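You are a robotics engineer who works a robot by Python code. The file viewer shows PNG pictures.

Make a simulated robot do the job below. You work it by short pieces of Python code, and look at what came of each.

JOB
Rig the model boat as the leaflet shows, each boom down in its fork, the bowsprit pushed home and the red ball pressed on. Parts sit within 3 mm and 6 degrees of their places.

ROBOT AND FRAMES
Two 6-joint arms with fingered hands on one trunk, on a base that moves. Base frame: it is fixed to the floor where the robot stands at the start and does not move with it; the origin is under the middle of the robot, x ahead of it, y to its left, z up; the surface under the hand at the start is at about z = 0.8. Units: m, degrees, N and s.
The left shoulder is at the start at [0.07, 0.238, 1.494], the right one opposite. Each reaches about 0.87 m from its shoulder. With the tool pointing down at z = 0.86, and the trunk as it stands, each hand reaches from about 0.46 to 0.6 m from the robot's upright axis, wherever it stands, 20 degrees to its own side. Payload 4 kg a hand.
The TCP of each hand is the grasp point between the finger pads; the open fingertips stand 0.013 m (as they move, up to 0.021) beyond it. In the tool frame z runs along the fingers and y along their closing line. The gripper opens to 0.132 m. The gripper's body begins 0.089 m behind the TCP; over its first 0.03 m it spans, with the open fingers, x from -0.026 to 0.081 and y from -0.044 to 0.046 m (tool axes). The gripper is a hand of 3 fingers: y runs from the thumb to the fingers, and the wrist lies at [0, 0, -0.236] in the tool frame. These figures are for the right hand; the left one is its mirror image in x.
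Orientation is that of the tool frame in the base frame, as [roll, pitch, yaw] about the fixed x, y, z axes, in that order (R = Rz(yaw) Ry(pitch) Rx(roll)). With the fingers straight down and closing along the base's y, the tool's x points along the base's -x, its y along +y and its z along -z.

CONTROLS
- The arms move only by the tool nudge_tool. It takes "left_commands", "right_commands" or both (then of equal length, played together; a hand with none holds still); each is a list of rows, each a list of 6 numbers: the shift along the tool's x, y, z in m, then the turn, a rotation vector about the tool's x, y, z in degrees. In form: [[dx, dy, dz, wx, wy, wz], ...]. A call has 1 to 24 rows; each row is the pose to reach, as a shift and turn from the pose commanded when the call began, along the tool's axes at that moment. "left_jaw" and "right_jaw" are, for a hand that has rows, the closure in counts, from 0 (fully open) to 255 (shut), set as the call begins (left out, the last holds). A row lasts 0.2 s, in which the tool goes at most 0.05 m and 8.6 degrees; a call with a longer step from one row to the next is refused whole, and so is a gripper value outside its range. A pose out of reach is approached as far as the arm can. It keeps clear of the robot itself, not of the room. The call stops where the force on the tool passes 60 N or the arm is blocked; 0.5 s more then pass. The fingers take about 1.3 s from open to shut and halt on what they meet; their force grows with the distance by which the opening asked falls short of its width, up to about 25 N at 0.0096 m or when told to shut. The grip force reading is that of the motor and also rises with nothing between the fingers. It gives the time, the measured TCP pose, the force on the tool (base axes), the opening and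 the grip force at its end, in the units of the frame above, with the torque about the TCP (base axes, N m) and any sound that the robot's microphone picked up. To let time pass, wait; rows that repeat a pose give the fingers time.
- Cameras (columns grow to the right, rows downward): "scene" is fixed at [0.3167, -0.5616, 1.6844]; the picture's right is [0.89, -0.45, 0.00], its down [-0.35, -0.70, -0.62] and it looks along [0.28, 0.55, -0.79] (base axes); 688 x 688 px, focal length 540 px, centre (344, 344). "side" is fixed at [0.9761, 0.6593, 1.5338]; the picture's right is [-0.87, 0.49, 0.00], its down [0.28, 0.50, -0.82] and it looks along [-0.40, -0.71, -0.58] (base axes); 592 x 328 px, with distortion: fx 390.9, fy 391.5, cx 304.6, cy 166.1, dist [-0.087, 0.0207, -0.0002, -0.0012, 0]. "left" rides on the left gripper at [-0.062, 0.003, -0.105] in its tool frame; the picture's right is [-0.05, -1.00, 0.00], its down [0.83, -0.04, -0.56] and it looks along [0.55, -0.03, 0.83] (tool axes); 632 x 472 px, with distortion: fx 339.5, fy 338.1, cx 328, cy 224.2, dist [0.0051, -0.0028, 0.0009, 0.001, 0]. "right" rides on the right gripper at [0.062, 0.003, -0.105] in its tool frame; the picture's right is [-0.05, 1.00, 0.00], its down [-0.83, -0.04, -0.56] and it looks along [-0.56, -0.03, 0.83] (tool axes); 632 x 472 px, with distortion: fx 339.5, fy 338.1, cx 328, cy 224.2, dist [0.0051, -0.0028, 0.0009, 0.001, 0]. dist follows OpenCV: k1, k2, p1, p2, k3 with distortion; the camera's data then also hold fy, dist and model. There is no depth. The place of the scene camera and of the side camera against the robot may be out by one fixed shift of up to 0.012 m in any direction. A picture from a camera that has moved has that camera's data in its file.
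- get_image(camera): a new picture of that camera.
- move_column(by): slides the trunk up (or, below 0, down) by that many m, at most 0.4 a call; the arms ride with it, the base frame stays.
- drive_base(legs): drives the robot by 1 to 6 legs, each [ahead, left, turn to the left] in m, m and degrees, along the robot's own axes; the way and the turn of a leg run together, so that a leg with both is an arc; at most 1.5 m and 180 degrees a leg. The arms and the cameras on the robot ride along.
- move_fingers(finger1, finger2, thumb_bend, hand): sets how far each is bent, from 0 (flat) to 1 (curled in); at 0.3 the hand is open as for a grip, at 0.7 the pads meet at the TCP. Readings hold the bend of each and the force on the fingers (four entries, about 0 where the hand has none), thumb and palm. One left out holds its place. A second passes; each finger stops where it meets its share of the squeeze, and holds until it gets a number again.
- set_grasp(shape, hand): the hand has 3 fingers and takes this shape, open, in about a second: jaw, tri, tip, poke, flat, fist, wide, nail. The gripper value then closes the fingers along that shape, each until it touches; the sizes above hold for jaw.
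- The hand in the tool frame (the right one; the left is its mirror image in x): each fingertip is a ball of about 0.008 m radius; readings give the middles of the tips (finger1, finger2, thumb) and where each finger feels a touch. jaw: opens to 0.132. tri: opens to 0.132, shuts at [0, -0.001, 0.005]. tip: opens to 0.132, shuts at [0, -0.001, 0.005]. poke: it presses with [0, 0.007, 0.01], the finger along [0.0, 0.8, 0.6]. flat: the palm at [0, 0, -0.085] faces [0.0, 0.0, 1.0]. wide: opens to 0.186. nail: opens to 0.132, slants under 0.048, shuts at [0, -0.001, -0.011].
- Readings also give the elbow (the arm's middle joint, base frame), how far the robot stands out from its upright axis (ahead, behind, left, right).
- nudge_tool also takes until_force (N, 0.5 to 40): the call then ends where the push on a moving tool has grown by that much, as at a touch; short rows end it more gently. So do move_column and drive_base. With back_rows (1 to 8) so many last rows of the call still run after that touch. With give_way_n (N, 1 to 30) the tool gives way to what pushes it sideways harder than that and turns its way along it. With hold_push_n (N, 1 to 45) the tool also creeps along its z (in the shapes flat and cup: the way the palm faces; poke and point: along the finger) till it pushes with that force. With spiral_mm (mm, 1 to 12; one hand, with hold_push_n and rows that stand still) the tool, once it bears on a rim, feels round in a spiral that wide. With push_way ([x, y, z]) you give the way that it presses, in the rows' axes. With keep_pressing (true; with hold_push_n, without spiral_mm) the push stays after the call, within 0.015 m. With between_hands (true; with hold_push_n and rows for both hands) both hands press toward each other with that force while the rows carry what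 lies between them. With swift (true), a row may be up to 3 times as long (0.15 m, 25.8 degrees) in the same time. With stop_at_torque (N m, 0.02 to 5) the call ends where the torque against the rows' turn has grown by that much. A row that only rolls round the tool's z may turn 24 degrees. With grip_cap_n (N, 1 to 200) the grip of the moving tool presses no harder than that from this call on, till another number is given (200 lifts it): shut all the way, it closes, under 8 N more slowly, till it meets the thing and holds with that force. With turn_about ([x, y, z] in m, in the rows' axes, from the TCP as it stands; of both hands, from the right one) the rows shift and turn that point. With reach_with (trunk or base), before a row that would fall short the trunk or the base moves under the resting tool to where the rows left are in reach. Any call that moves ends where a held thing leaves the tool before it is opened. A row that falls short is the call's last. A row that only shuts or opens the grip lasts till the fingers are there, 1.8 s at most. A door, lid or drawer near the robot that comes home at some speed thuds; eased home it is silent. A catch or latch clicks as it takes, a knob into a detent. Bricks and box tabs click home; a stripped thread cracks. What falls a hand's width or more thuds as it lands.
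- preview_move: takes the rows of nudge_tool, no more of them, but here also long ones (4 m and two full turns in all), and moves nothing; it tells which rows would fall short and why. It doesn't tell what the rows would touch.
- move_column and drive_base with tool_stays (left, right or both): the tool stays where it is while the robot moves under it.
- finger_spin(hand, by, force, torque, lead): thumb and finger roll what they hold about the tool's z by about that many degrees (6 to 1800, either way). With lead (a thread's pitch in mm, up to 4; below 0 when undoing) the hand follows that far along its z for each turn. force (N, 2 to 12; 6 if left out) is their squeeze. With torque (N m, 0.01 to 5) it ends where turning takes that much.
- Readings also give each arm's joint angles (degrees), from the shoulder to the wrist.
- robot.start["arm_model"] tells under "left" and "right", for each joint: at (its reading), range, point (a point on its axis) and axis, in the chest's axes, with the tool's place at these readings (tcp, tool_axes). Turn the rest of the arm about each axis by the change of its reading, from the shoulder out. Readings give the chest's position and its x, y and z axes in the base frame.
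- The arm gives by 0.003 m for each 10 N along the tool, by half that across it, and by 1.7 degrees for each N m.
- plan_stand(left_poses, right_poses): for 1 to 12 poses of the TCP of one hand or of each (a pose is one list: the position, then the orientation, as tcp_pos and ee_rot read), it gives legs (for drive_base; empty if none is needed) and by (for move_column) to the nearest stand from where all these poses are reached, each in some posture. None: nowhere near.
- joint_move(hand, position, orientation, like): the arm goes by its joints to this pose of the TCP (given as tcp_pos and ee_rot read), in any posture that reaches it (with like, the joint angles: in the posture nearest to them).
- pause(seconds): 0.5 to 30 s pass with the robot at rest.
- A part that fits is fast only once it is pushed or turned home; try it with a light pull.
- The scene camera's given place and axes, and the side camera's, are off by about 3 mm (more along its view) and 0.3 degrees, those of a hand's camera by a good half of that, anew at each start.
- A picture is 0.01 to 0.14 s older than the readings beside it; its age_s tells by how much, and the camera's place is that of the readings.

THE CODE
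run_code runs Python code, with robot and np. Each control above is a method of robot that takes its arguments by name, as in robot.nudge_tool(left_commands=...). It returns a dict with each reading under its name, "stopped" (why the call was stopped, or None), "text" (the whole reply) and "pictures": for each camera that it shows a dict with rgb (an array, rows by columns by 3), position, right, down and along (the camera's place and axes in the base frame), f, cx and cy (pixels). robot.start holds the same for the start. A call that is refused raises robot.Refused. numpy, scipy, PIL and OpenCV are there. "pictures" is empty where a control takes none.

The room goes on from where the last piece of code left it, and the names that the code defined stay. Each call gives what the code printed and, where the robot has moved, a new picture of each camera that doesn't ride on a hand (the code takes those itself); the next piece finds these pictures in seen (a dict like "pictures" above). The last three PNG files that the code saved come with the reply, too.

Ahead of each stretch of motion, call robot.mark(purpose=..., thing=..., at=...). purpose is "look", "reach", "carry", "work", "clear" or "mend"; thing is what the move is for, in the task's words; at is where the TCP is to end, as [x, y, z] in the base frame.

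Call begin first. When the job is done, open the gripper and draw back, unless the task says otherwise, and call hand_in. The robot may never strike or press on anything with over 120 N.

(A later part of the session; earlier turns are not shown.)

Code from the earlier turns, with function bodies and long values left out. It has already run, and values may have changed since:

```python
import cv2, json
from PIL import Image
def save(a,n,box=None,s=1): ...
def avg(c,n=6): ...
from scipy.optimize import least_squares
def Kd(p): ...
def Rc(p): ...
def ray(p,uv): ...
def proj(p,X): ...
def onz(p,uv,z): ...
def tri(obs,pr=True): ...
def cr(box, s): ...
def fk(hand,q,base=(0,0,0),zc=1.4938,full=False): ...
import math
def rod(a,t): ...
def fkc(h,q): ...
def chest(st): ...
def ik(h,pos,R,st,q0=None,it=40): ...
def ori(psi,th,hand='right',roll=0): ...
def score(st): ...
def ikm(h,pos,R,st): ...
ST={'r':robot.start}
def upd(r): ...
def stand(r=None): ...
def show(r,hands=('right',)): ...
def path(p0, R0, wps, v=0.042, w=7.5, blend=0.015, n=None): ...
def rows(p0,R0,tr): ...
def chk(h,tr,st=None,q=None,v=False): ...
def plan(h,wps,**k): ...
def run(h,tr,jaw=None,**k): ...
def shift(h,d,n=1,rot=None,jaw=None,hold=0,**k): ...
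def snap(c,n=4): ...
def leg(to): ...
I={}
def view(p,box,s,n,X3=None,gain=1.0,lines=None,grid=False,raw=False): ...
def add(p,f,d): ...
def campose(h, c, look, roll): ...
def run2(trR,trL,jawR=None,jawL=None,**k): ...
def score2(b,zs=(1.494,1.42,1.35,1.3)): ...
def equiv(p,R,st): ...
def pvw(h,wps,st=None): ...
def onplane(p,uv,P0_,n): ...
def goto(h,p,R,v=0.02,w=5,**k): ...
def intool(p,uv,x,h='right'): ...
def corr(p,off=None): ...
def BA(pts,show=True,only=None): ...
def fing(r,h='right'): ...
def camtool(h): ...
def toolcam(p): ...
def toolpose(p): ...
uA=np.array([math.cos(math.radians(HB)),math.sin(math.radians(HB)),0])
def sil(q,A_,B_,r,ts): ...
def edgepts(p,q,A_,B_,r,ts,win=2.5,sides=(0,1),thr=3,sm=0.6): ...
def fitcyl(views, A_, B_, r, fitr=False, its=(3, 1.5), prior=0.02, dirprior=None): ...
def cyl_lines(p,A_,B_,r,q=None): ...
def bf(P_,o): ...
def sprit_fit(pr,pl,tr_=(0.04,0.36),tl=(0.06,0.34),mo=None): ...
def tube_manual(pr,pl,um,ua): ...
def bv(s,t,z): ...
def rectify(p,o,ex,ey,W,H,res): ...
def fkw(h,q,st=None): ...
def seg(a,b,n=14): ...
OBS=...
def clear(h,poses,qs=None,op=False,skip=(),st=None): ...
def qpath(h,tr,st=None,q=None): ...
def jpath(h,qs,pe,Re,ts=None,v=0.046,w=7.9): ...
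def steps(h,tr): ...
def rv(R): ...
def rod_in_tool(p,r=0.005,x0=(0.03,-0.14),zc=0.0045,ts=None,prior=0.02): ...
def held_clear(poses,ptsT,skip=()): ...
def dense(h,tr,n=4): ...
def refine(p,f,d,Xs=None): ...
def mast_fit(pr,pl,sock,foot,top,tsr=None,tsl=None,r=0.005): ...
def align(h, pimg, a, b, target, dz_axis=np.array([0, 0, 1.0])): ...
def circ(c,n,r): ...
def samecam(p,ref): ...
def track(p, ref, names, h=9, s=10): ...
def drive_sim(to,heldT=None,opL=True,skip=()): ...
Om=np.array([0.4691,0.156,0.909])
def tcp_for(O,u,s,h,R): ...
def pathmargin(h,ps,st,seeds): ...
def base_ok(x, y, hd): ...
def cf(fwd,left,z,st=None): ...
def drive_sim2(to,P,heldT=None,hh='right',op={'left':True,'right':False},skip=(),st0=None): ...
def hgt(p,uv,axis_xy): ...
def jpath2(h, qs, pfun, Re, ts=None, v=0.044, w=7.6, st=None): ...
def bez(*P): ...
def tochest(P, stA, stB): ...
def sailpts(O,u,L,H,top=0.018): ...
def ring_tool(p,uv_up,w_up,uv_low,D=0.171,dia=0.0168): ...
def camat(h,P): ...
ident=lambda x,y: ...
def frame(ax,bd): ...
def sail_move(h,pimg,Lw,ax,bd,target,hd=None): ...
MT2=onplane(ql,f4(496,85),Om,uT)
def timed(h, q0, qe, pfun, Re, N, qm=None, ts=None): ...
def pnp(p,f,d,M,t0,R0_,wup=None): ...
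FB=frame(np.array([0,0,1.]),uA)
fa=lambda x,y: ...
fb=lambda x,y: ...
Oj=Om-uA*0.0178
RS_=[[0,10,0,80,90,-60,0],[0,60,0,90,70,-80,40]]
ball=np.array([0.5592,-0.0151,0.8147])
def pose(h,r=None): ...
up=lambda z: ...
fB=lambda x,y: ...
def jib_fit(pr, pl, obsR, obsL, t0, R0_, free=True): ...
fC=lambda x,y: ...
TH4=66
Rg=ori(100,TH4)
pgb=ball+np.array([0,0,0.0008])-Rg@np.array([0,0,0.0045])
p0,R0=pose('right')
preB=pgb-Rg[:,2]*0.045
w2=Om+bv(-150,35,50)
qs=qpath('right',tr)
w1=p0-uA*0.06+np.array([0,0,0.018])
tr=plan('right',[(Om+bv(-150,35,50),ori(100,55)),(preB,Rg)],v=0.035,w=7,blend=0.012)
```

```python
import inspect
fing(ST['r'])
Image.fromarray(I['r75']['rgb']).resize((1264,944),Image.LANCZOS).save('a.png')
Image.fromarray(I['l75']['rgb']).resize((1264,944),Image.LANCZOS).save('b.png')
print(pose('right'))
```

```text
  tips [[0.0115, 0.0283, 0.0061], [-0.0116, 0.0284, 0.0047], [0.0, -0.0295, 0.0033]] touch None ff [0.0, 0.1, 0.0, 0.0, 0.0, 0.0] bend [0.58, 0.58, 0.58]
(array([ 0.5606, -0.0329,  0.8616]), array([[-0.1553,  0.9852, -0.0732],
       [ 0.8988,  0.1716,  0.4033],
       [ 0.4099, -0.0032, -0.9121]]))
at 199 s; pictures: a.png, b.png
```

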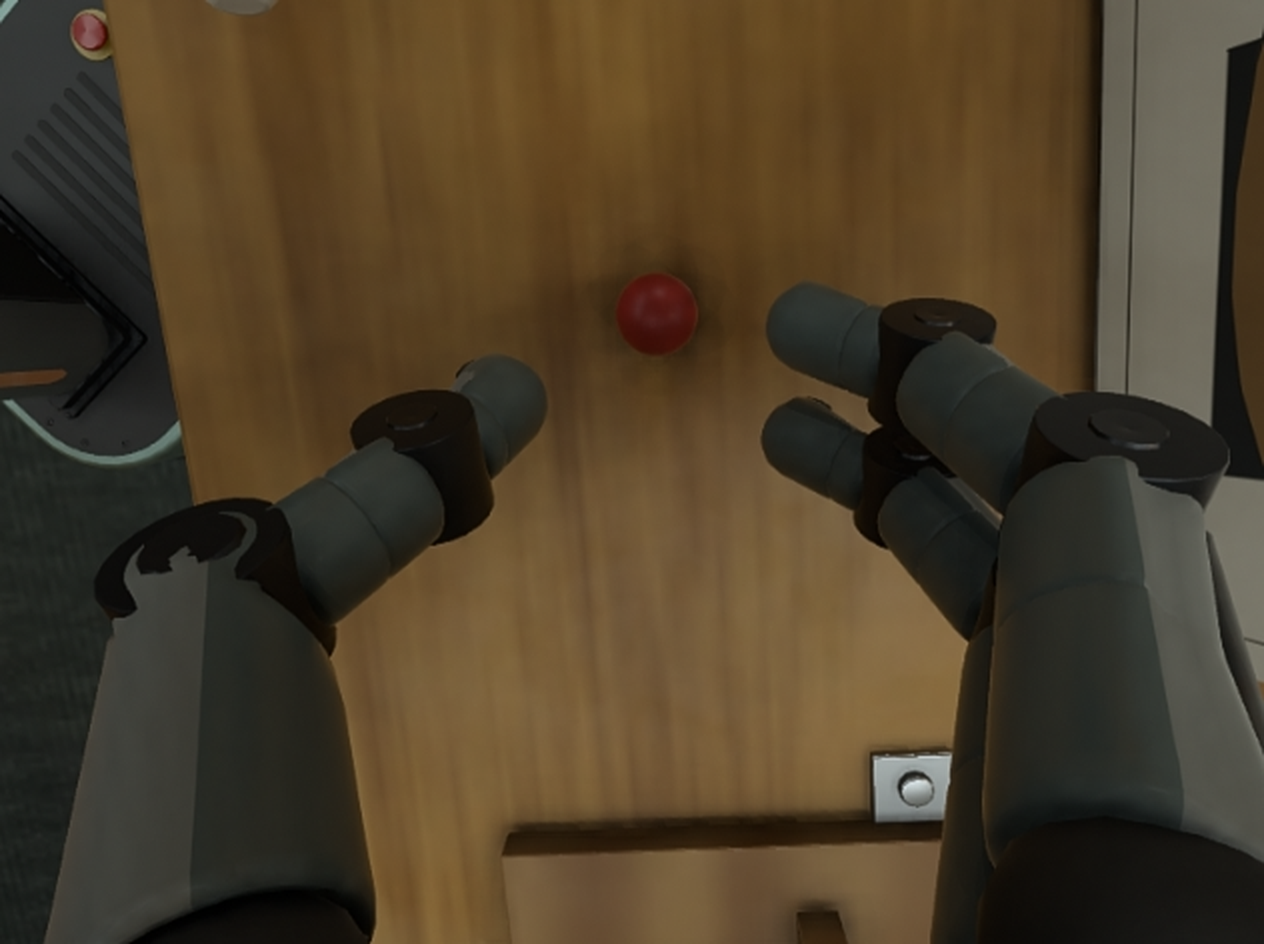

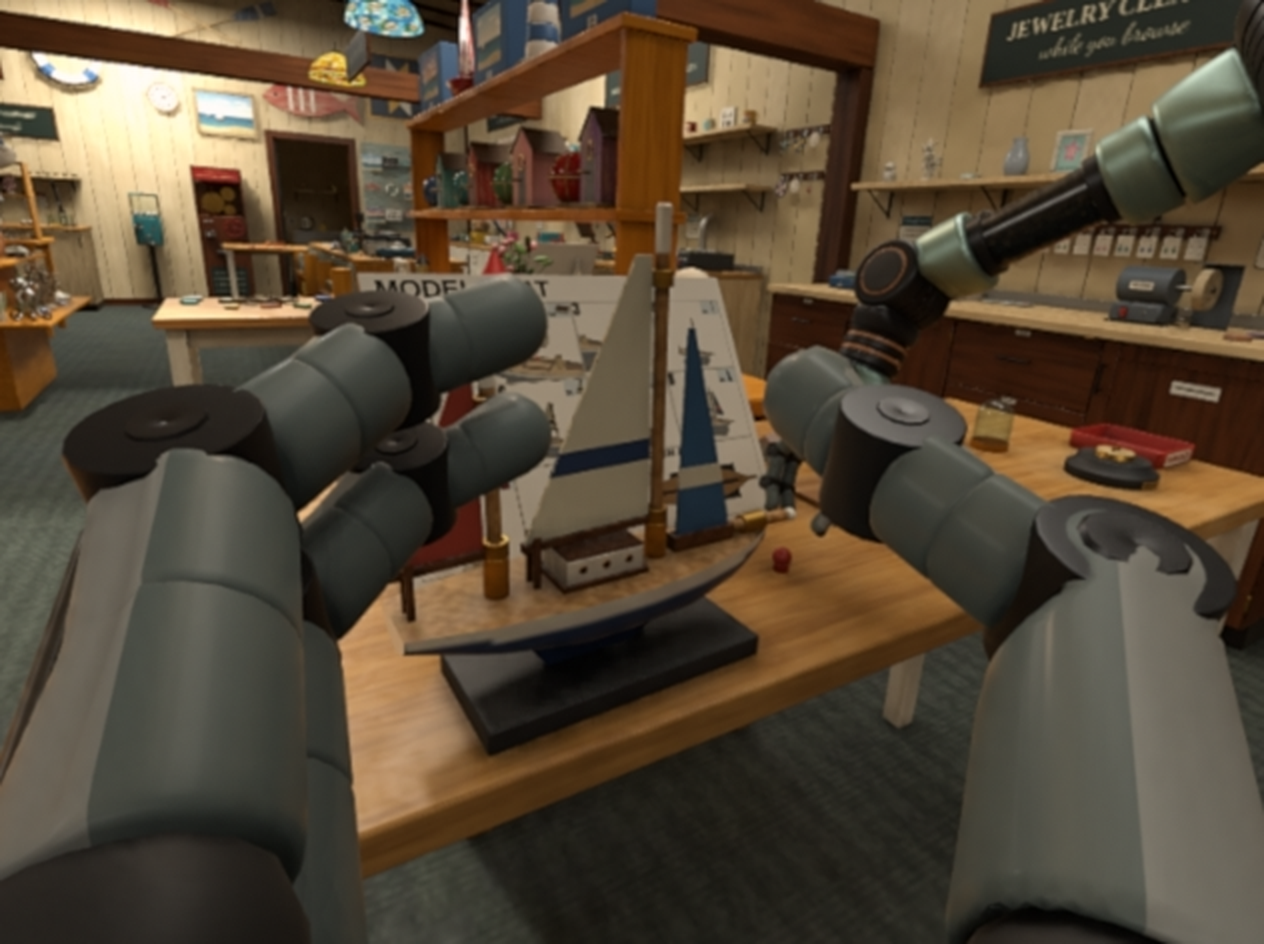

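```python
pg=pgb-0.0013*Rg[:,1]
tr=plan('right',[(pg,Rg)],v=0.014,w=5)
print(len(tr)); chk('right',tr)
robot.mark(purpose='reach',thing='red ball',at=[float(v) for v in pg])
r=run('right',tr,jaw=186); fing(r)
I['r76']=snap('right'); I['l76']=snap('left')
p=I['r76']; q=corr(p)
print('ball map px',proj(q,ball))
tc=toolcam(p)
tips=np.array(r['right_fingertips'])
print('tips px',proj(tc,tips), 'ideal ball px',proj(tc,[0,0.0016,0.0045]))
view(p,(230,120,430,270),6,'a.png',lines=[circ(ball,ball-q['position'],0.0095)],gain=1.5)
```

```text
5
right 5 margins [32, 28, 25, 21, 19] maxstep 4 q end [  0.  36.   0.  44.  76. -55.  -8.] elbow [ 0.3352 -0.1731  1.2337] wrist [ 0.5748 -0.1117  1.0357]
t 200.8 stopped: None base [-0.0586, 0.0189, 50.4] chest z 1.492
  right [0.5606, -0.0193, 0.8192] [179.7, -23.8, 100.0] F [0.2, -0.4, 2.4] M [-0.06, -0.06, 0.0] w 0.0357 g 0.1 q [0.0, 35.9, 0.0, 45.7, 74.5, -54.2, -6.5]
  tips [[0.012, 0.026, 0.0046], [-0.012, 0.0266, 0.0049], [0.0003, -0.027, 0.004]] touch [None, [-0.0166, 0.0254, 0.0141], None] ff [0.0, 2.8, 0.0, 0.1, 0.1, 0.1] bend [0.59, 0.59, 0.59]
ball map px [323.6306 195.288 ]
tips px [[401.3005 162.9475]
 [398.5102 220.3983]
 [254.4733 200.0163]] ideal ball px [332.2004 196.5849]
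at 201 s; pictures: scene, side, a.png
```

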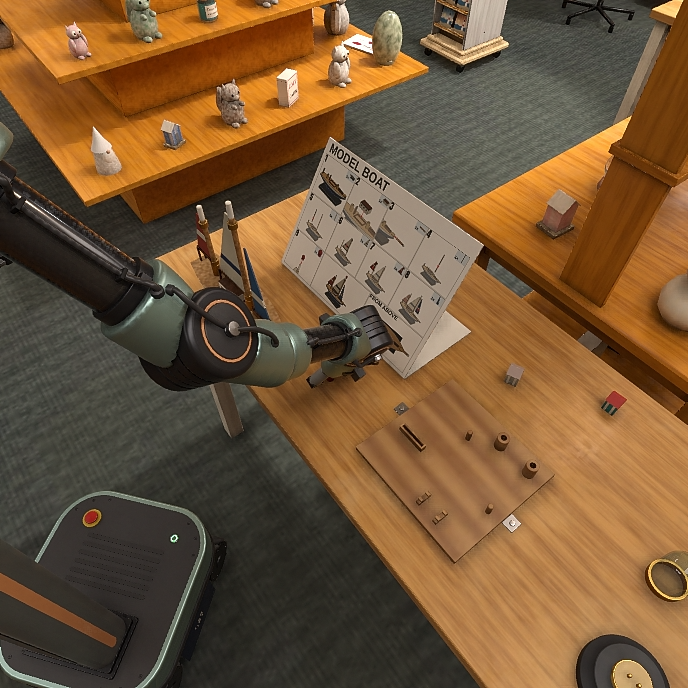

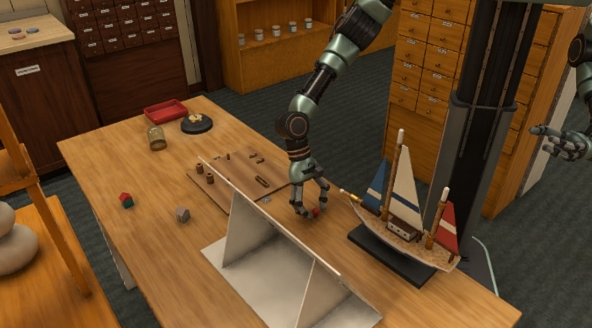

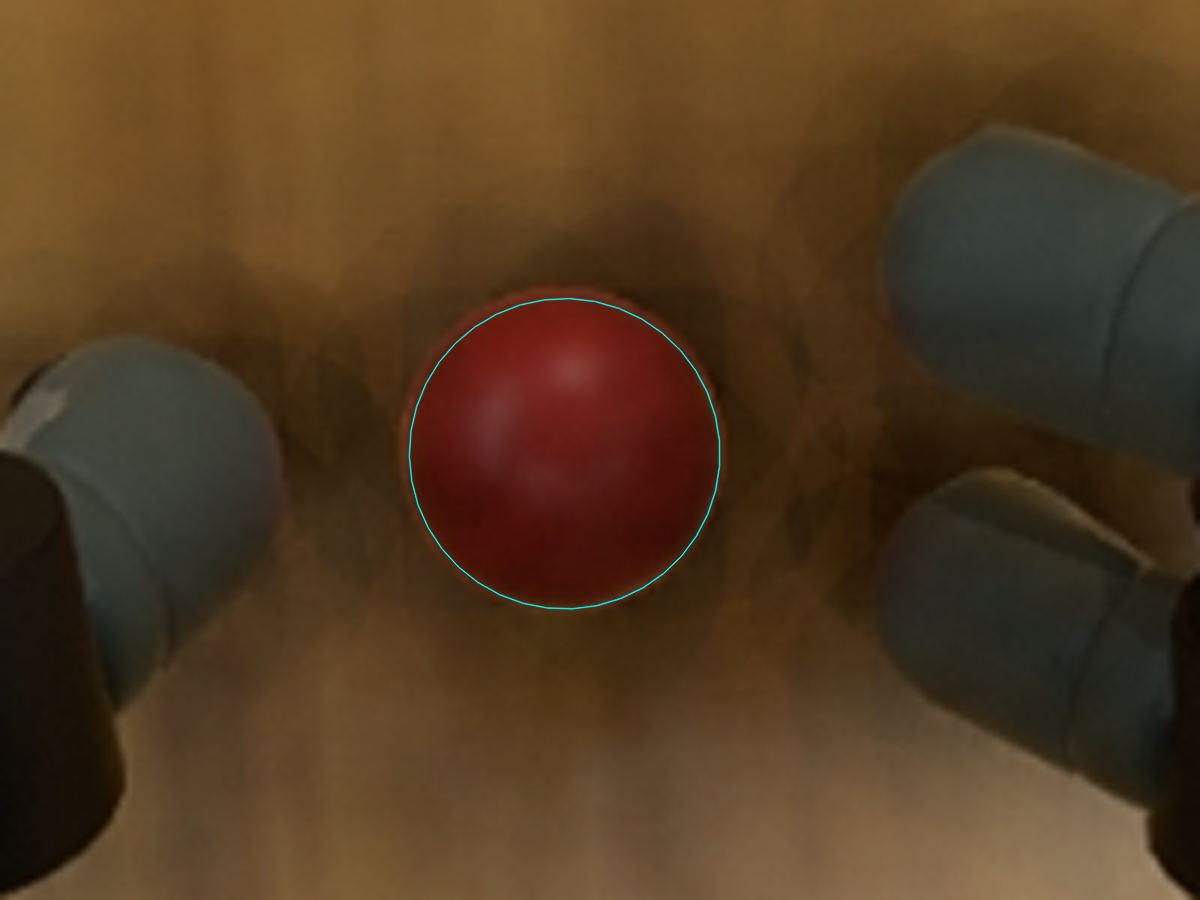

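```python
def fitball(p,c0,r0,angs=None,w=5):
    a=p['rgb'].astype(np.float32); red=(a[...,0]-1.6*a[...,1])/(a.sum(2)+25)
    pts=[]
    for t in (np.radians(np.arange(0,360,6)) if angs is None else np.radians(angs)):
        rr=np.linspace(r0-w,r0+w,61); xs=(c0[0]+rr*np.cos(t)).astype(np.float32); ys=(c0[1]+rr*np.sin(t)).astype(np.float32)
        v=cv2.remap(red,xs[None],ys[None],cv2.INTER_LINEAR)[0]; hi,lo=v[:12].mean(),v[-12:].mean()
        if hi-lo<0.08: continue
        i=np.argmax(v<(hi+lo)/2); pts.append((xs[i],ys[i]))
    pts=np.array(pts); s=least_squares(lambda x:np.hypot(*(pts-x[:2]).T)-x[2],[*c0,r0],loss='soft_l1',f_scale=0.3)
    return s.x,len(pts),np.median(np.abs(s.fun))
for k,c,r0 in (('r75',(328.1,156.6),20.5),('r76',(323.6,194.3),27)):
    x,n,m=fitball(I[k],c,r0); q=corr(I[k]); o,v=ray(q,x[:2]); t=(ball[2]-o[2])/v[2]
    e1=ray(q,x[:2]+[x[2],0])[1]; e2=ray(q,x[:2]-[x[2],0])[1]; ang=np.arccos(e1@e2)/2
    o2,v2=ray(toolcam(I[k]),x[:2])
    print(k,x,n,m,'world',o+t*v,'dist',t,'radius',t*np.sin(ang),'tool',o2+t*v2)
print(toolpose(I['r76'])[0])
```

```text
r75 [327.6401 156.6025  20.0664] 60 0.12331983263384849 world [ 0.5591 -0.0149  0.8147] dist 0.16793130169676115 radius 0.00971809238447278 tool [-0.0032 -0.0004  0.0505]
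r76 [323.0727 194.2179  25.8511] 60 0.10325767722641466 world [ 0.5589 -0.0147  0.8147] dist 0.12499452482283824 radius 0.00945295174390688 tool [ 0.0009 -0.0017  0.005 ]
[ 0.5611 -0.0172  0.8189]
at 201 s; pictures: none, as the robot has not moved
```

```python
p0,R0=pose('right')
d=R0@np.array([0.0012,-0.0028,-0.0006]); print(d)
r=shift('right',d,n=1,jaw=200,grip_cap_n=6); fing(r)
I['r77']=snap('right'); p=I['r77']
x,n,m=fitball(p,(331,197),26); q=corr(p); o,v=ray(q,x[:2]); t=(ball[2]-o[2])/v[2]; o2,v2=ray(toolcam(p),x[:2])
print(x,n,m,'world',o+t*v,'tool',o2+t*v2)
view(p,(230,120,430,270),6,'a.png',gain=1.5)
```

```text
[-0.0029  0.0004  0.001 ]
t 201.5 stopped: None base [-0.0586, 0.0189, 50.4] chest z 1.4919
  right [0.5584, -0.0176, 0.8188] [179.8, -23.7, 100.0] F [0.8, 0.0, 0.1] M [-0.01, -0.02, -0.02] w 0.03 g 0.0 q [-0.7, 35.9, 0.0, 46.7, 74.3, -54.1, -5.7]
  tips [[0.0123, 0.0212, 0.0039], [-0.013, 0.0203, 0.0039], [0.0, -0.0203, 0.0015]] touch None ff [0.0, 0.0, 0.1, 0.0, 0.0, 0.0] bend [0.62, 0.63, 0.61]
[330.7583 197.6336  25.7434] 60 0.15307147110232755 world [ 0.5599 -0.015   0.8147] tool [-0.0007  0.001   0.0051]
at 201 s; pictures: scene, side, a.png
```

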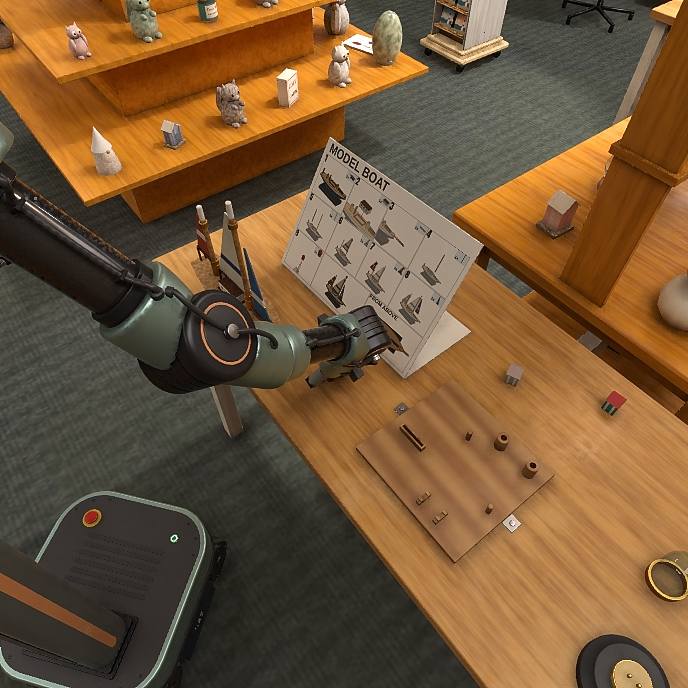

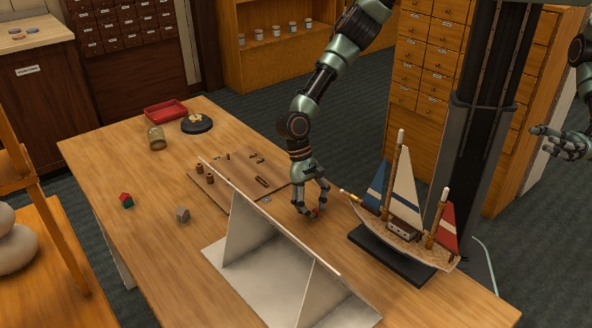

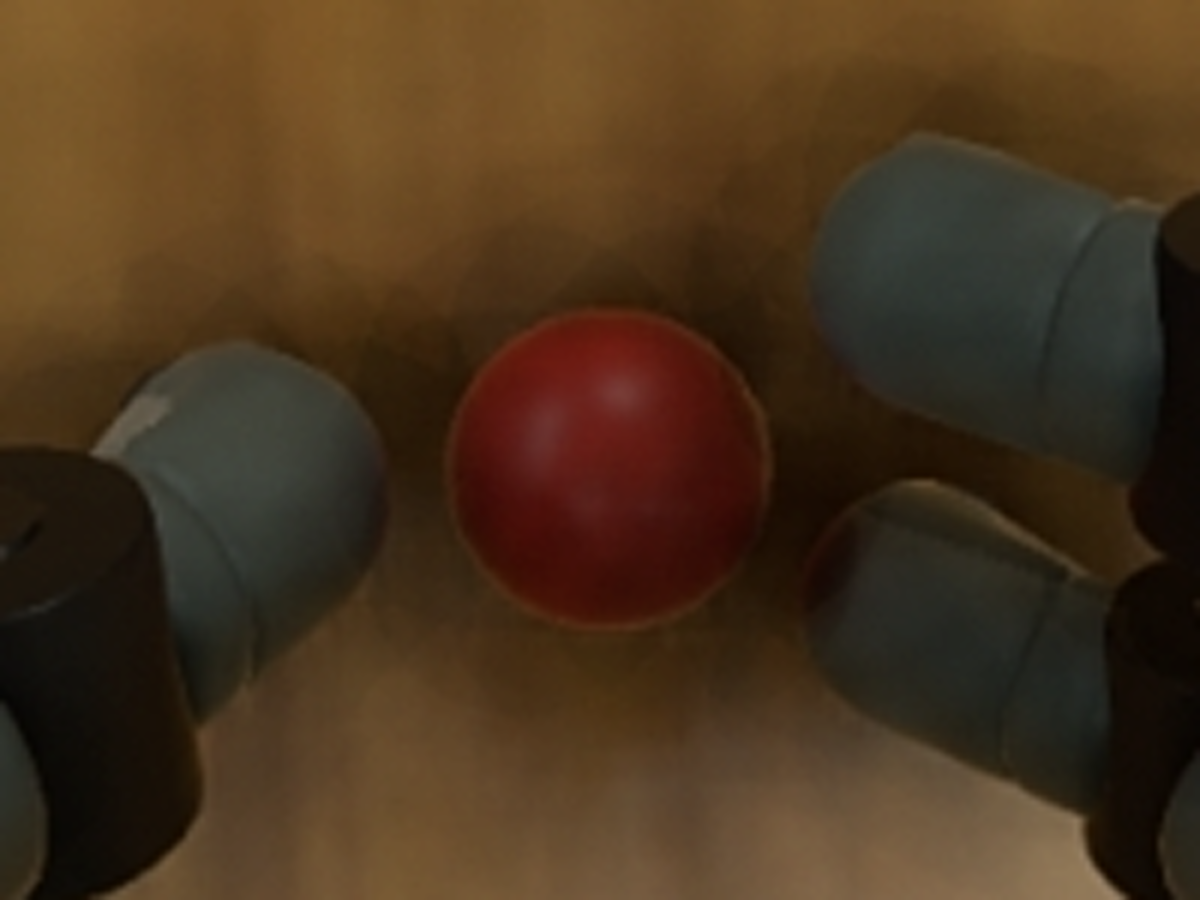

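```python
r=shift('right',[0,0,0],n=1,jaw=255,grip_cap_n=6); fing(r)
I['r78']=snap('right'); p=I['r78']
x,n,m=fitball(p,(331,197),26); q=corr(p); o,v=ray(q,x[:2]); t=(ball[2]-o[2])/v[2]; o2,v2=ray(toolcam(p),x[:2])
print(x,n,m,'world',o+t*v,'tool',o2+t*v2)
view(p,(230,120,430,270),6,'a.png',gain=1.5)
I['l78']=snap('left'); samecam(I['l78'],I['l70'])
u=proj(corr(I['l78']),ball).astype(int); view(I['l78'],(u[0]-40,u[1]-35,u[0]+40,u[1]+25),12,'b.png',gain=1.3)
```

```text
t 202.8 stopped: None base [-0.0586, 0.0189, 50.4] chest z 1.492
  right [0.5584, -0.0171, 0.8197] [179.8, -23.8, 100.0] F [0.3, 0.0, 0.6] M [-0.03, -0.02, 0.0] w 0.0105 g 4.6 q [-0.9, 36.0, 0.0, 47.0, 74.4, -54.2, -5.6]
  tips [[0.0117, 0.0157, 0.0051], [-0.0117, 0.0138, 0.0047], [0.0002, -0.0134, 0.0046]] touch [[0.0073, 0.0104, 0.0059], [-0.0078, 0.0093, 0.0058], [-0.0004, -0.0057, 0.0042]] ff [2.0, 2.4, 0.0, 0.0, 4.3, 0.1] bend [0.66, 0.66, 0.67]
[333.8669 194.7389  25.4723] 45 0.6796917313121718 world [ 0.561  -0.0142  0.8147] tool [-0.0001  0.0022  0.006 ]
at 203 s; pictures: scene, side, a.png, b.png
```

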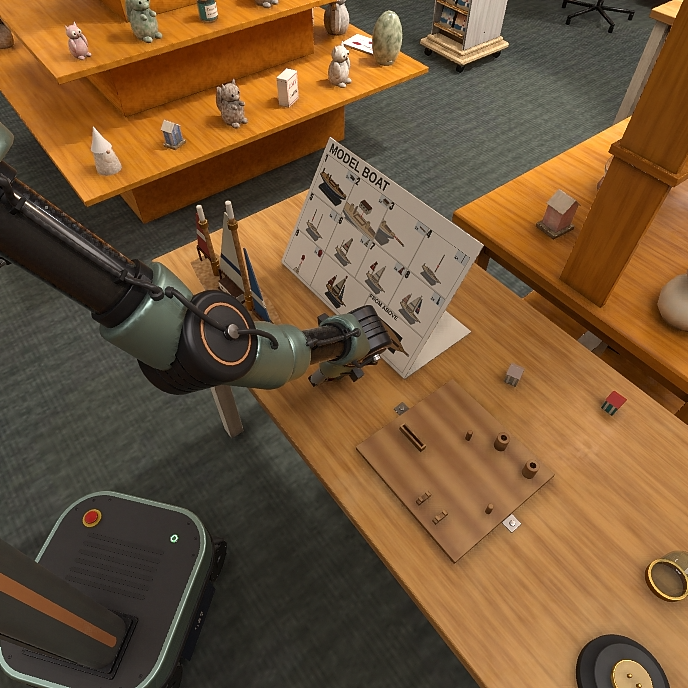

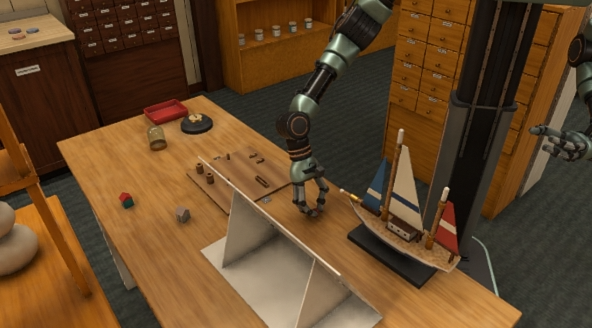

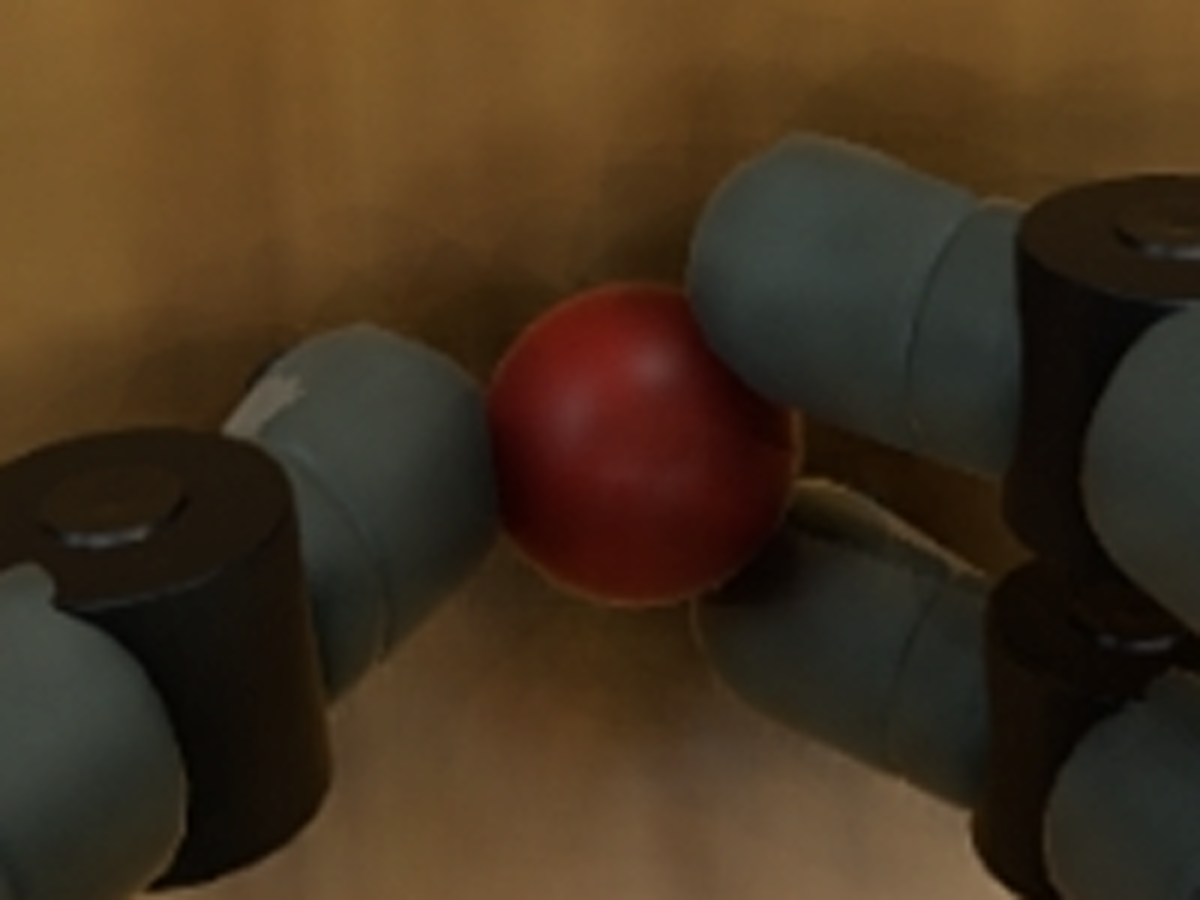

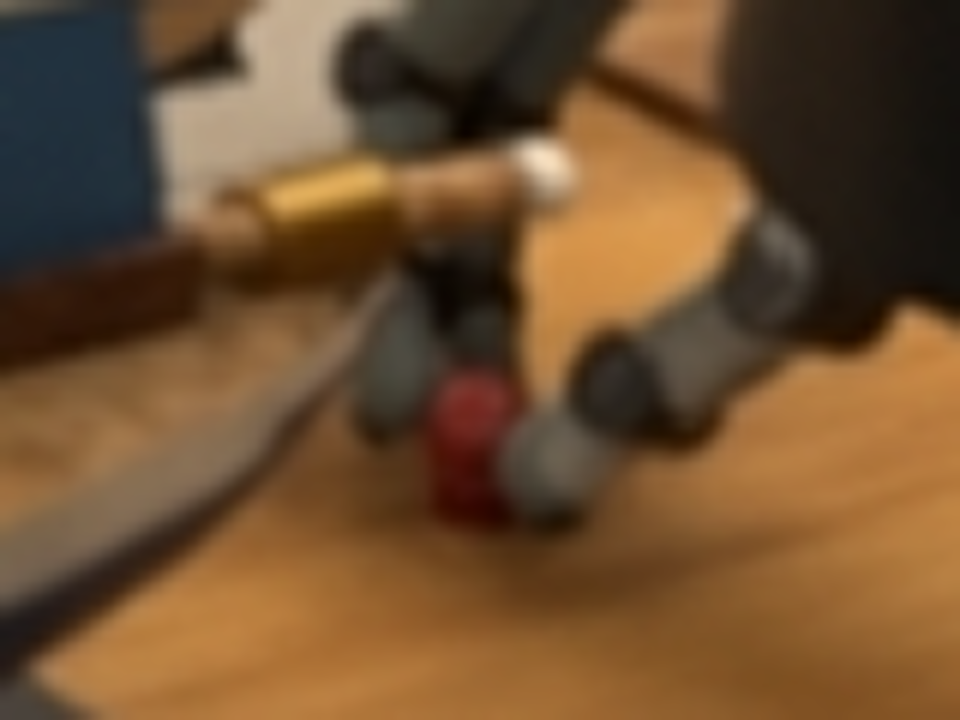

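```python
angs=np.r_[np.arange(76,140,4),np.arange(205,285,4),np.arange(-4,14,4)]
x78,n,m=fitball(I['r78'],(335.4,193.6),26,angs); print(x78,n,m)
x77,n,m=fitball(I['r77'],(331,197),26,angs); print(x77,n,m)
def g_(p): return cv2.cvtColor(p['rgb'],cv2.COLOR_RGB2GRAY).astype(np.float32)
def pshift(a,b,c,h=20,s=10):
    A_=cv2.getRectSubPix(g_(a),(2*h+1,2*h+1),tuple(map(float,c))); B_=cv2.getRectSubPix(g_(b),(2*h+13,2*h+13),tuple(map(float,c)))
    m=cv2.matchTemplate(cv2.resize(B_,None,fx=s,fy=s,interpolation=cv2.INTER_CUBIC),cv2.resize(A_,None,fx=s,fy=s,interpolation=cv2.INTER_CUBIC),cv2.TM_CCOEFF_NORMED)
    _,mv,_,ml=cv2.minMaxLoc(m); return np.array(ml)/s-6,round(mv,3)
Image.fromarray(I['r78']['rgb']).resize((1264,944),Image.LANCZOS).save('a.png')
for c in [(60,60),(40,120),(600,100),(280,440),(400,440)]: print(c,pshift(I['r77'],I['r78'],c))
u=proj(corr(I['l78']),ball).astype(int); bx=(u[0]-14,u[1]-14,u[0]+14,u[1]+14)
Image.fromarray(np.hstack([view(I[k],bx,16,None,gain=1.4,raw=True) for k in ('l75','l76','l78')])).save('b.png')
```

```text
[335.6817 193.4852  25.7393] 41 0.09551784975587196
[330.539  197.5556  25.7094] 41 0.09293707892194902
(60, 60) (array([ 2.4, -1.8]), 0.989)
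(40, 120) (array([3. , 0.1]), 0.976)
(600, 100) (array([-1.3, -0.6]), 0.995)
(280, 440) (array([ 0.7, -2.4]), 0.97)
(400, 440) (array([ 0.2, -1.8]), 0.964)
at 203 s; pictures: a.png, b.png
```

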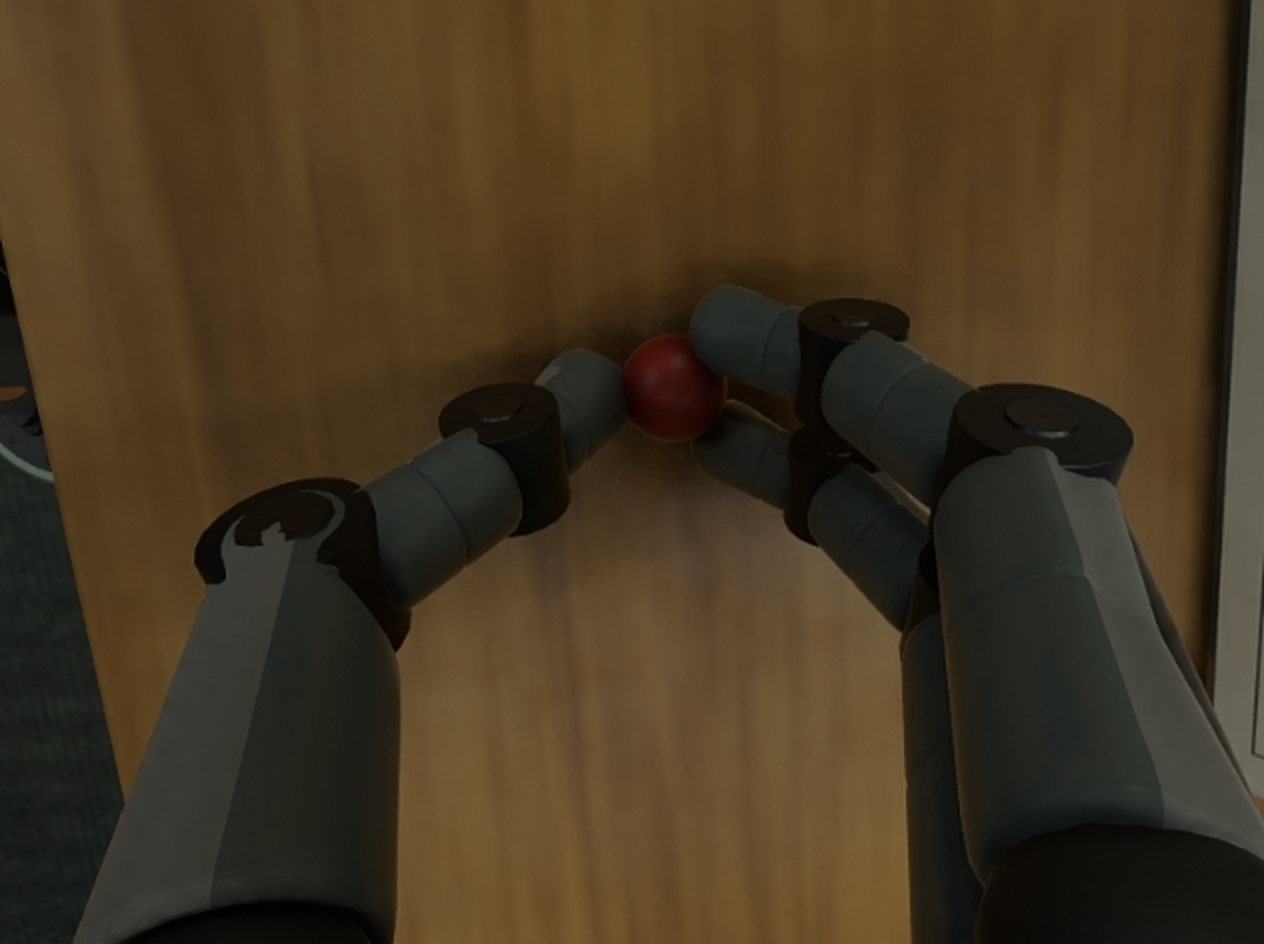

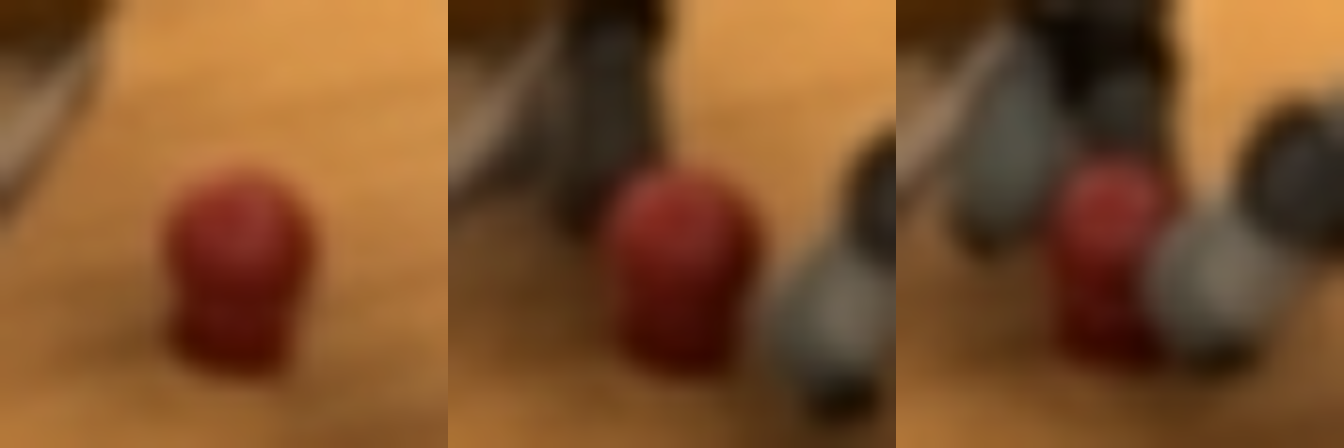

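```python
p=I['r78']; o2,v2=ray(toolcam(p),x78[:2]); bT=o2+0.1252*v2; print('ball in tool',bT)
p0,R0=pose('right')
dn=R0.T@np.array([0,0,-1.]); cT=bT+0.015*dn; print('collar bottom in tool',cT)
fw=np.array([math.cos(math.radians(100)),math.sin(math.radians(100)),0])
ph=MT2+np.array([0,0,0.010])-0.024*fw-Rg@cT; print('hover',ph)
wps=[(p0+[0,0,0.15],Rg),(np.array([0.515,0.045,1.150]),Rg),(ph,Rg)]
tr=plan('right',wps,v=0.04,w=5,blend=0.035)
print(len(tr)); print(np.array([t[0] for t in tr]))
chk('right',tr)
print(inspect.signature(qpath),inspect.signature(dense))
qs=[];q=np.array(ST['r']['right_joint angles'],float)
for P_,R_ in tr:
    q,_,_=ik('right',P_,R_,stand(),q); qs.append(q)
clear('right',tr,qs,skip=('ball',),st=stand()); held_clear(tr,[cT,bT],skip=('ball',))
print(pvw('right',tr))
```

```text
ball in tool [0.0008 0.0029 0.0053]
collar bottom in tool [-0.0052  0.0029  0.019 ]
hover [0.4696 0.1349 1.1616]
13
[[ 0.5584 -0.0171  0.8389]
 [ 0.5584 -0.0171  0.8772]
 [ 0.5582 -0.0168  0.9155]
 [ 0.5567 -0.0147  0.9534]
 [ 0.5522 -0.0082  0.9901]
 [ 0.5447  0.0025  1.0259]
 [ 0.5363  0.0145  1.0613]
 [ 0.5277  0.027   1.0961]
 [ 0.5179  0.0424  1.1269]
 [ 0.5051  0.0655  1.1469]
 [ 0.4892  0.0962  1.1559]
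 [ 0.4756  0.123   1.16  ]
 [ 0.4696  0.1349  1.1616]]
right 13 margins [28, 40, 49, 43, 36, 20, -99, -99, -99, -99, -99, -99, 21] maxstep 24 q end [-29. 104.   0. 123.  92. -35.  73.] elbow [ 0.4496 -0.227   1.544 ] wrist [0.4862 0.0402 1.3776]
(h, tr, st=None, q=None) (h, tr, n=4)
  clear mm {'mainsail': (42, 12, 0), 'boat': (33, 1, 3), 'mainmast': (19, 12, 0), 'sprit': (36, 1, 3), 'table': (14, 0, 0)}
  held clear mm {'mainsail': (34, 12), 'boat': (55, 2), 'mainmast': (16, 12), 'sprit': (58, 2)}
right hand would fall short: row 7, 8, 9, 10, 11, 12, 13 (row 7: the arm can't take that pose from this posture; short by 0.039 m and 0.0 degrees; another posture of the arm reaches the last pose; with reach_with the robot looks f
at 203 s; pictures: scene, side
```

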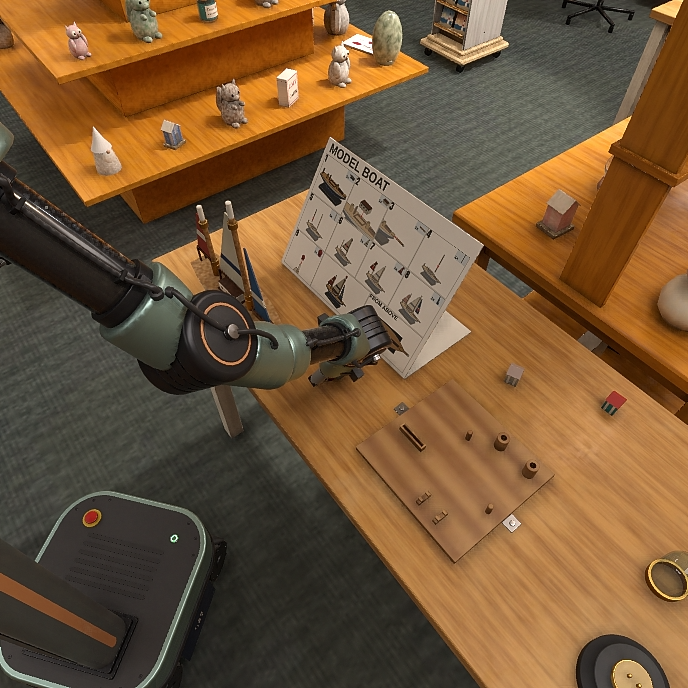

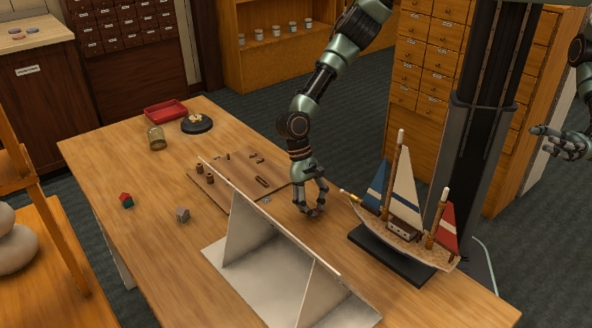

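```python
am=robot.start['arm_model']['right']; print(am)
print(stand(), ST['r']['chest position'])
```

```text
{'at': [3.52, -5.87, 0.0, 100.3, -6.03, -103.67, -91.08], 'range': [[-66.0, 170.0], [-23.0, 147.0], [0.0, 0.0], [2.0, 144.0], [-164.0, 164.0], [-115.0, 115.0], [-172.0, 172.0]], 'point': [[0.0662, -0.168, 0.0006], [0.0662, -0.2378, 0.0006], [0.0723, -0.2279, -0.0949], [0.1164, -0.205, -0.3157], [0.2216, -0.2038, -0.3203], [0.4298, -0.2077, -0.2687], [0.43, -0.2077, -0.3237]], 'axis': [[0.0, -1.0, -0.0001], [-0.998, 0.0, -0.064], [0.0, 0.0, 0.0], [0.0065, -0.9947, -0.1022], [0.9705, -0.0183, 0.2405], [-0.0188, -0.9998, -0.0002], [0.0042, 0.0001, -1.0]], 'slides': [False, False, False, False, False, False, False], 'tcp': [0.4308, -0.2077, -0.5051], 'tool_axes': [[-1.0, 0.0, -0.0042], [0.0, 1.0, 0.0001], [0.0042, 0.0001, -1.0]]}
(-0.0586, 0.0189, 50.4, 1.492) [-0.055, 0.0152, 1.492]
at 203 s; pictures: none, as the robot has not moved
```

```python
st=stand(); q00=np.array(ST['r']['right_joint angles'],float)
def evalp(tr):
    q=q00.copy(); ms=[];mj=0;qs=[]
    for P_,R_ in tr:
        q2,m,js=ik('right',P_,R_,st,q); mj=max(mj,np.abs(q2-q).max()); q=q2; ms.append(m); qs.append(q)
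    qs=np.array(qs)
    return min(ms),mj,qs
side=np.array([fw[1],-fw[0],0])
res=[]
for off in [(-0.022,0.008),(-0.02,0.016)]:
  ph=MT2+np.array([0,0,0.010])+off[0]*fw+off[1]*side-Rg@cT
  for w1 in [(0.565,0.0,0.90),(0.575,0.02,0.92)]:
    for w2 in [(0.56,0.10,1.10),(0.55,0.12,1.13),(0.57,0.12,1.12),(0.56,0.09,1.13),(0.54,0.11,1.14),(0.55,0.13,1.10)]:
        tr=plan('right',[(np.array(w1),Rg),(np.array(w2),Rg),(ph,Rg)],v=0.04,w=5,blend=0.03)
        m,mj,qs=evalp(tr); print(off,w1,w2,len(tr),round(m),round(mj),'q2 max',qs[:,1].max().round(),'q1 min',qs[:,0].min().round(),qs[-1].round())
qf=qs[-1]
for dz in (0.01,0,-0.01):
    q,m,js=ik('right',MT2+[0,0,dz]-Rg@cT,Rg,st,qf); print(dz,q.round(),m,js[2])
```

```text
(-0.022, 0.008) (0.565, 0.0, 0.9) (0.56, 0.1, 1.1) 12 23 11 q2 max 72.0 q1 min -14.0 [-10.  71.   0. 121.  77. -68.  68.]
(-0.022, 0.008) (0.565, 0.0, 0.9) (0.55, 0.12, 1.13) 12 23 12 q2 max 71.0 q1 min -15.0 [-10.  71.   0. 121.  77. -68.  68.]
(-0.022, 0.008) (0.565, 0.0, 0.9) (0.57, 0.12, 1.12) 13 23 11 q2 max 71.0 q1 min -13.0 [-10.  71.   0. 121.  77. -68.  68.]
(-0.022, 0.008) (0.565, 0.0, 0.9) (0.56, 0.09, 1.13) 13 23 11 q2 max 80.0 q1 min -18.0 [-10.  71.   0. 121.  77. -68.  68.]
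(-0.022, 0.008) (0.565, 0.0, 0.9) (0.54, 0.11, 1.14) 12 23 12 q2 max 75.0 q1 min -17.0 [-10.  71.   0. 121.  77. -68.  68.]
(-0.022, 0.008) (0.565, 0.0, 0.9) (0.55, 0.13, 1.1) 12 23 11 q2 max 71.0 q1 min -13.0 [-10.  71.   0. 121.  77. -68.  68.]
(-0.022, 0.008) (0.575, 0.02, 0.92) (0.56, 0.1, 1.1) 12 23 10 q2 max 72.0 q1 min -12.0 [-10.  71.   0. 121.  77. -68.  68.]
(-0.022, 0.008) (0.575, 0.02, 0.92) (0.55, 0.12, 1.13) 12 23 10 q2 max 71.0 q1 min -12.0 [-10.  71.   0. 121.  77. -68.  68.]
(-0.022, 0.008) (0.575, 0.02, 0.92) (0.57, 0.12, 1.12) 13 23 10 q2 max 71.0 q1 min -10.0 [-10.  71.   0. 121.  77. -68.  68.]
(-0.022, 0.008) (0.575, 0.02, 0.92) (0.56, 0.09, 1.13) 13 23 10 q2 max 80.0 q1 min -17.0 [-10.  71.   0. 121.  77. -68.  68.]
(-0.022, 0.008) (0.575, 0.02, 0.92) (0.54, 0.11, 1.14) 12 23 10 q2 max 75.0 q1 min -15.0 [-10.  71.   0. 121.  77. -68.  68.]
(-0.022, 0.008) (0.575, 0.02, 0.92) (0.55, 0.13, 1.1) 12 23 10 q2 max 71.0 q1 min -10.0 [-10.  71.   0. 121.  77. -68.  68.]
(-0.02, 0.016) (0.565, 0.0, 0.9) (0.56, 0.1, 1.1) 12 25 11 q2 max 68.0 q1 min -14.0 [ -8.  67.   0. 119.  76. -72.  66.]
(-0.02, 0.016) (0.565, 0.0, 0.9) (0.55, 0.12, 1.13) 12 25 11 q2 max 67.0 q1 min -15.0 [ -8.  67.   0. 119.  76. -72.  66.]
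(-0.02, 0.016) (0.565, 0.0, 0.9) (0.57, 0.12, 1.12) 13 25 11 q2 max 67.0 q1 min -13.0 [ -8.  67.   0. 119.  76. -72.  66.]
(-0.02, 0.016) (0.565, 0.0, 0.9) (0.56, 0.09, 1.13) 12 25 12 q2 max 78.0 q1 min -18.0 [ -8.  67.   0. 119.  76. -72.  66.]
(-0.02, 0.016) (0.565, 0.0, 0.9) (0.54, 0.11, 1.14) 12 25 11 q2 max 73.0 q1 min -17.0 [ -8.  67.   0. 119.  76. -72.  66.]
(-0.02, 0.016) (0.565, 0.0, 0.9) (0.55, 0.13, 1.1) 12 25 11 q2 max 67.0 q1 min -13.0 [ -8.  67.   0. 119.  76. -72.  66.]
(-0.02, 0.016) (0.575, 0.02, 0.92) (0.56, 0.1, 1.1) 12 25 10 q2 max 68.0 q1 min -12.0 [ -8.  67.   0. 119.  76. -72.  66.]
(-0.02, 0.016) (0.575, 0.02, 0.92) (0.55, 0.12, 1.13) 12 25 10 q2 max 67.0 q1 min -12.0 [ -8.  67.   0. 119.  76. -72.  66.]
(-0.02, 0.016) (0.575, 0.02, 0.92) (0.57, 0.12, 1.12) 13 25 10 q2 max 67.0 q1 min -10.0 [ -8.  67.   0. 119.  76. -72.  66.]
(-0.02, 0.016) (0.575, 0.02, 0.92) (0.56, 0.09, 1.13) 12 25 10 q2 max 78.0 q1 min -16.0 [ -8.  67.   0. 119.  76. -72.  66.]
(-0.02, 0.016) (0.575, 0.02, 0.92) (0.54, 0.11, 1.14) 12 25 10 q2 max 73.0 q1 min -15.0 [ -8.  67.   0. 119.  76. -72.  66.]
(-0.02, 0.016) (0.575, 0.02, 0.92) (0.55, 0.13, 1.1) 12 25 10 q2 max 67.0 q1 min -10.0 [ -8.  67.   0. 119.  76. -72.  66.]
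0.01 [ -3.  57.   0. 122.  69. -81.  68.] 22.17718895697385 [ 0.3901 -0.2335  1.3179]
0 [ -4.  56.   0. 121.  67. -81.  67.] 22.898747583574448 [ 0.3844 -0.232   1.3097]
-0.01 [ -4.  54.   0. 120.  66. -81.  66.] 23.67336135684434 [ 0.3786 -0.2303  1.3018]
at 203 s; pictures: none, as the robot has not moved
```

```python
ph=MT2+np.array([0,0,0.010])-0.021*fw+0.008*side-Rg@cT
tr=plan('right',[(np.array([0.560,-0.014,0.885]),Rg),(np.array([0.555,0.105,1.125]),Rg),(ph,Rg)],v=0.036,w=5,blend=0.025)
print(np.array([t[0] for t in tr]))
m,mj,qs=evalp(tr); print(m,mj)
td=dense('right',tr); qd=qpath('right',td)
clear('right',td,qd,skip=('ball',),st=stand()); held_clear(td,[cT,bT],skip=('ball',))
s=pvw('right',tr); print(s)
if 'short' not in s and m>15:
    robot.mark(purpose='carry',thing='red ball',at=[float(v) for v in MT2-[0,0,0.008]-Rg@cT])
    r=run('right',tr); fing(r)
    I['r79']=snap('right'); I['l79']=snap('left'); I['s79']=snap('scene'); I['d79']=snap('side')
    Image.fromarray(I['r79']['rgb']).resize((1264,944),Image.LANCZOS).save('a.png')
    view(I['l79'],(280,40,400,130),10,'b.png',gain=1.3,raw=True)
```

```text
[[ 0.5588 -0.0162  0.8365]
 [ 0.5595 -0.013   0.8697]
 [ 0.5595 -0.0043  0.9015]
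 [ 0.559   0.0094  0.932 ]
 [ 0.5584  0.0243  0.9622]
 [ 0.5578  0.0392  0.9924]
 [ 0.5571  0.0542  1.0225]
 [ 0.5565  0.0692  1.0527]
 [ 0.5556  0.0841  1.0827]
 [ 0.5514  0.0987  1.1107]
 [ 0.5355  0.1123  1.1315]
 [ 0.5094  0.1249  1.1462]
 [ 0.4868  0.1349  1.1569]
 [ 0.4769  0.1392  1.1616]]
22.862577128003167 10.676953430483678
  clear mm {'mainsail': (39, 50, 0), 'boat': (26, 10, 3), 'mainmast': (17, 55, 0), 'sprit': (31, 9, 3), 'table': (0, 0, 0)}
  held clear mm {'mainsail': (33, 52), 'boat': (51, 13), 'mainmast': (15, 55), 'sprit': (52, 13)}
every row is in reach
t 206.8 stopped: None base [-0.0586, 0.0189, 50.4] chest z 1.492
  right [0.4751, 0.1389, 1.1608] [179.8, -23.8, 99.9] F [1.0, -0.2, -0.2] M [-0.01, 0.01, -0.01] w 0.011 g 6.1 q [-8.0, 66.7, 0.0, 122.2, 74.0, -72.8, 68.9]
  tips [[0.0114, 0.0144, 0.0053], [-0.0117, 0.0138, 0.0047], [0.0002, -0.0134, 0.0046]] touch [[0.0059, 0.0099, 0.0054], [-0.0074, 0.0103, 0.0058], [0.0003, -0.0066, 0.0038]] ff [3.0, 2.9, 0.0, 0.0, 5.1, 0.1] bend [0.67, 0.67, 0.67]
at 207 s; pictures: scene, side, a.png, b.png
```

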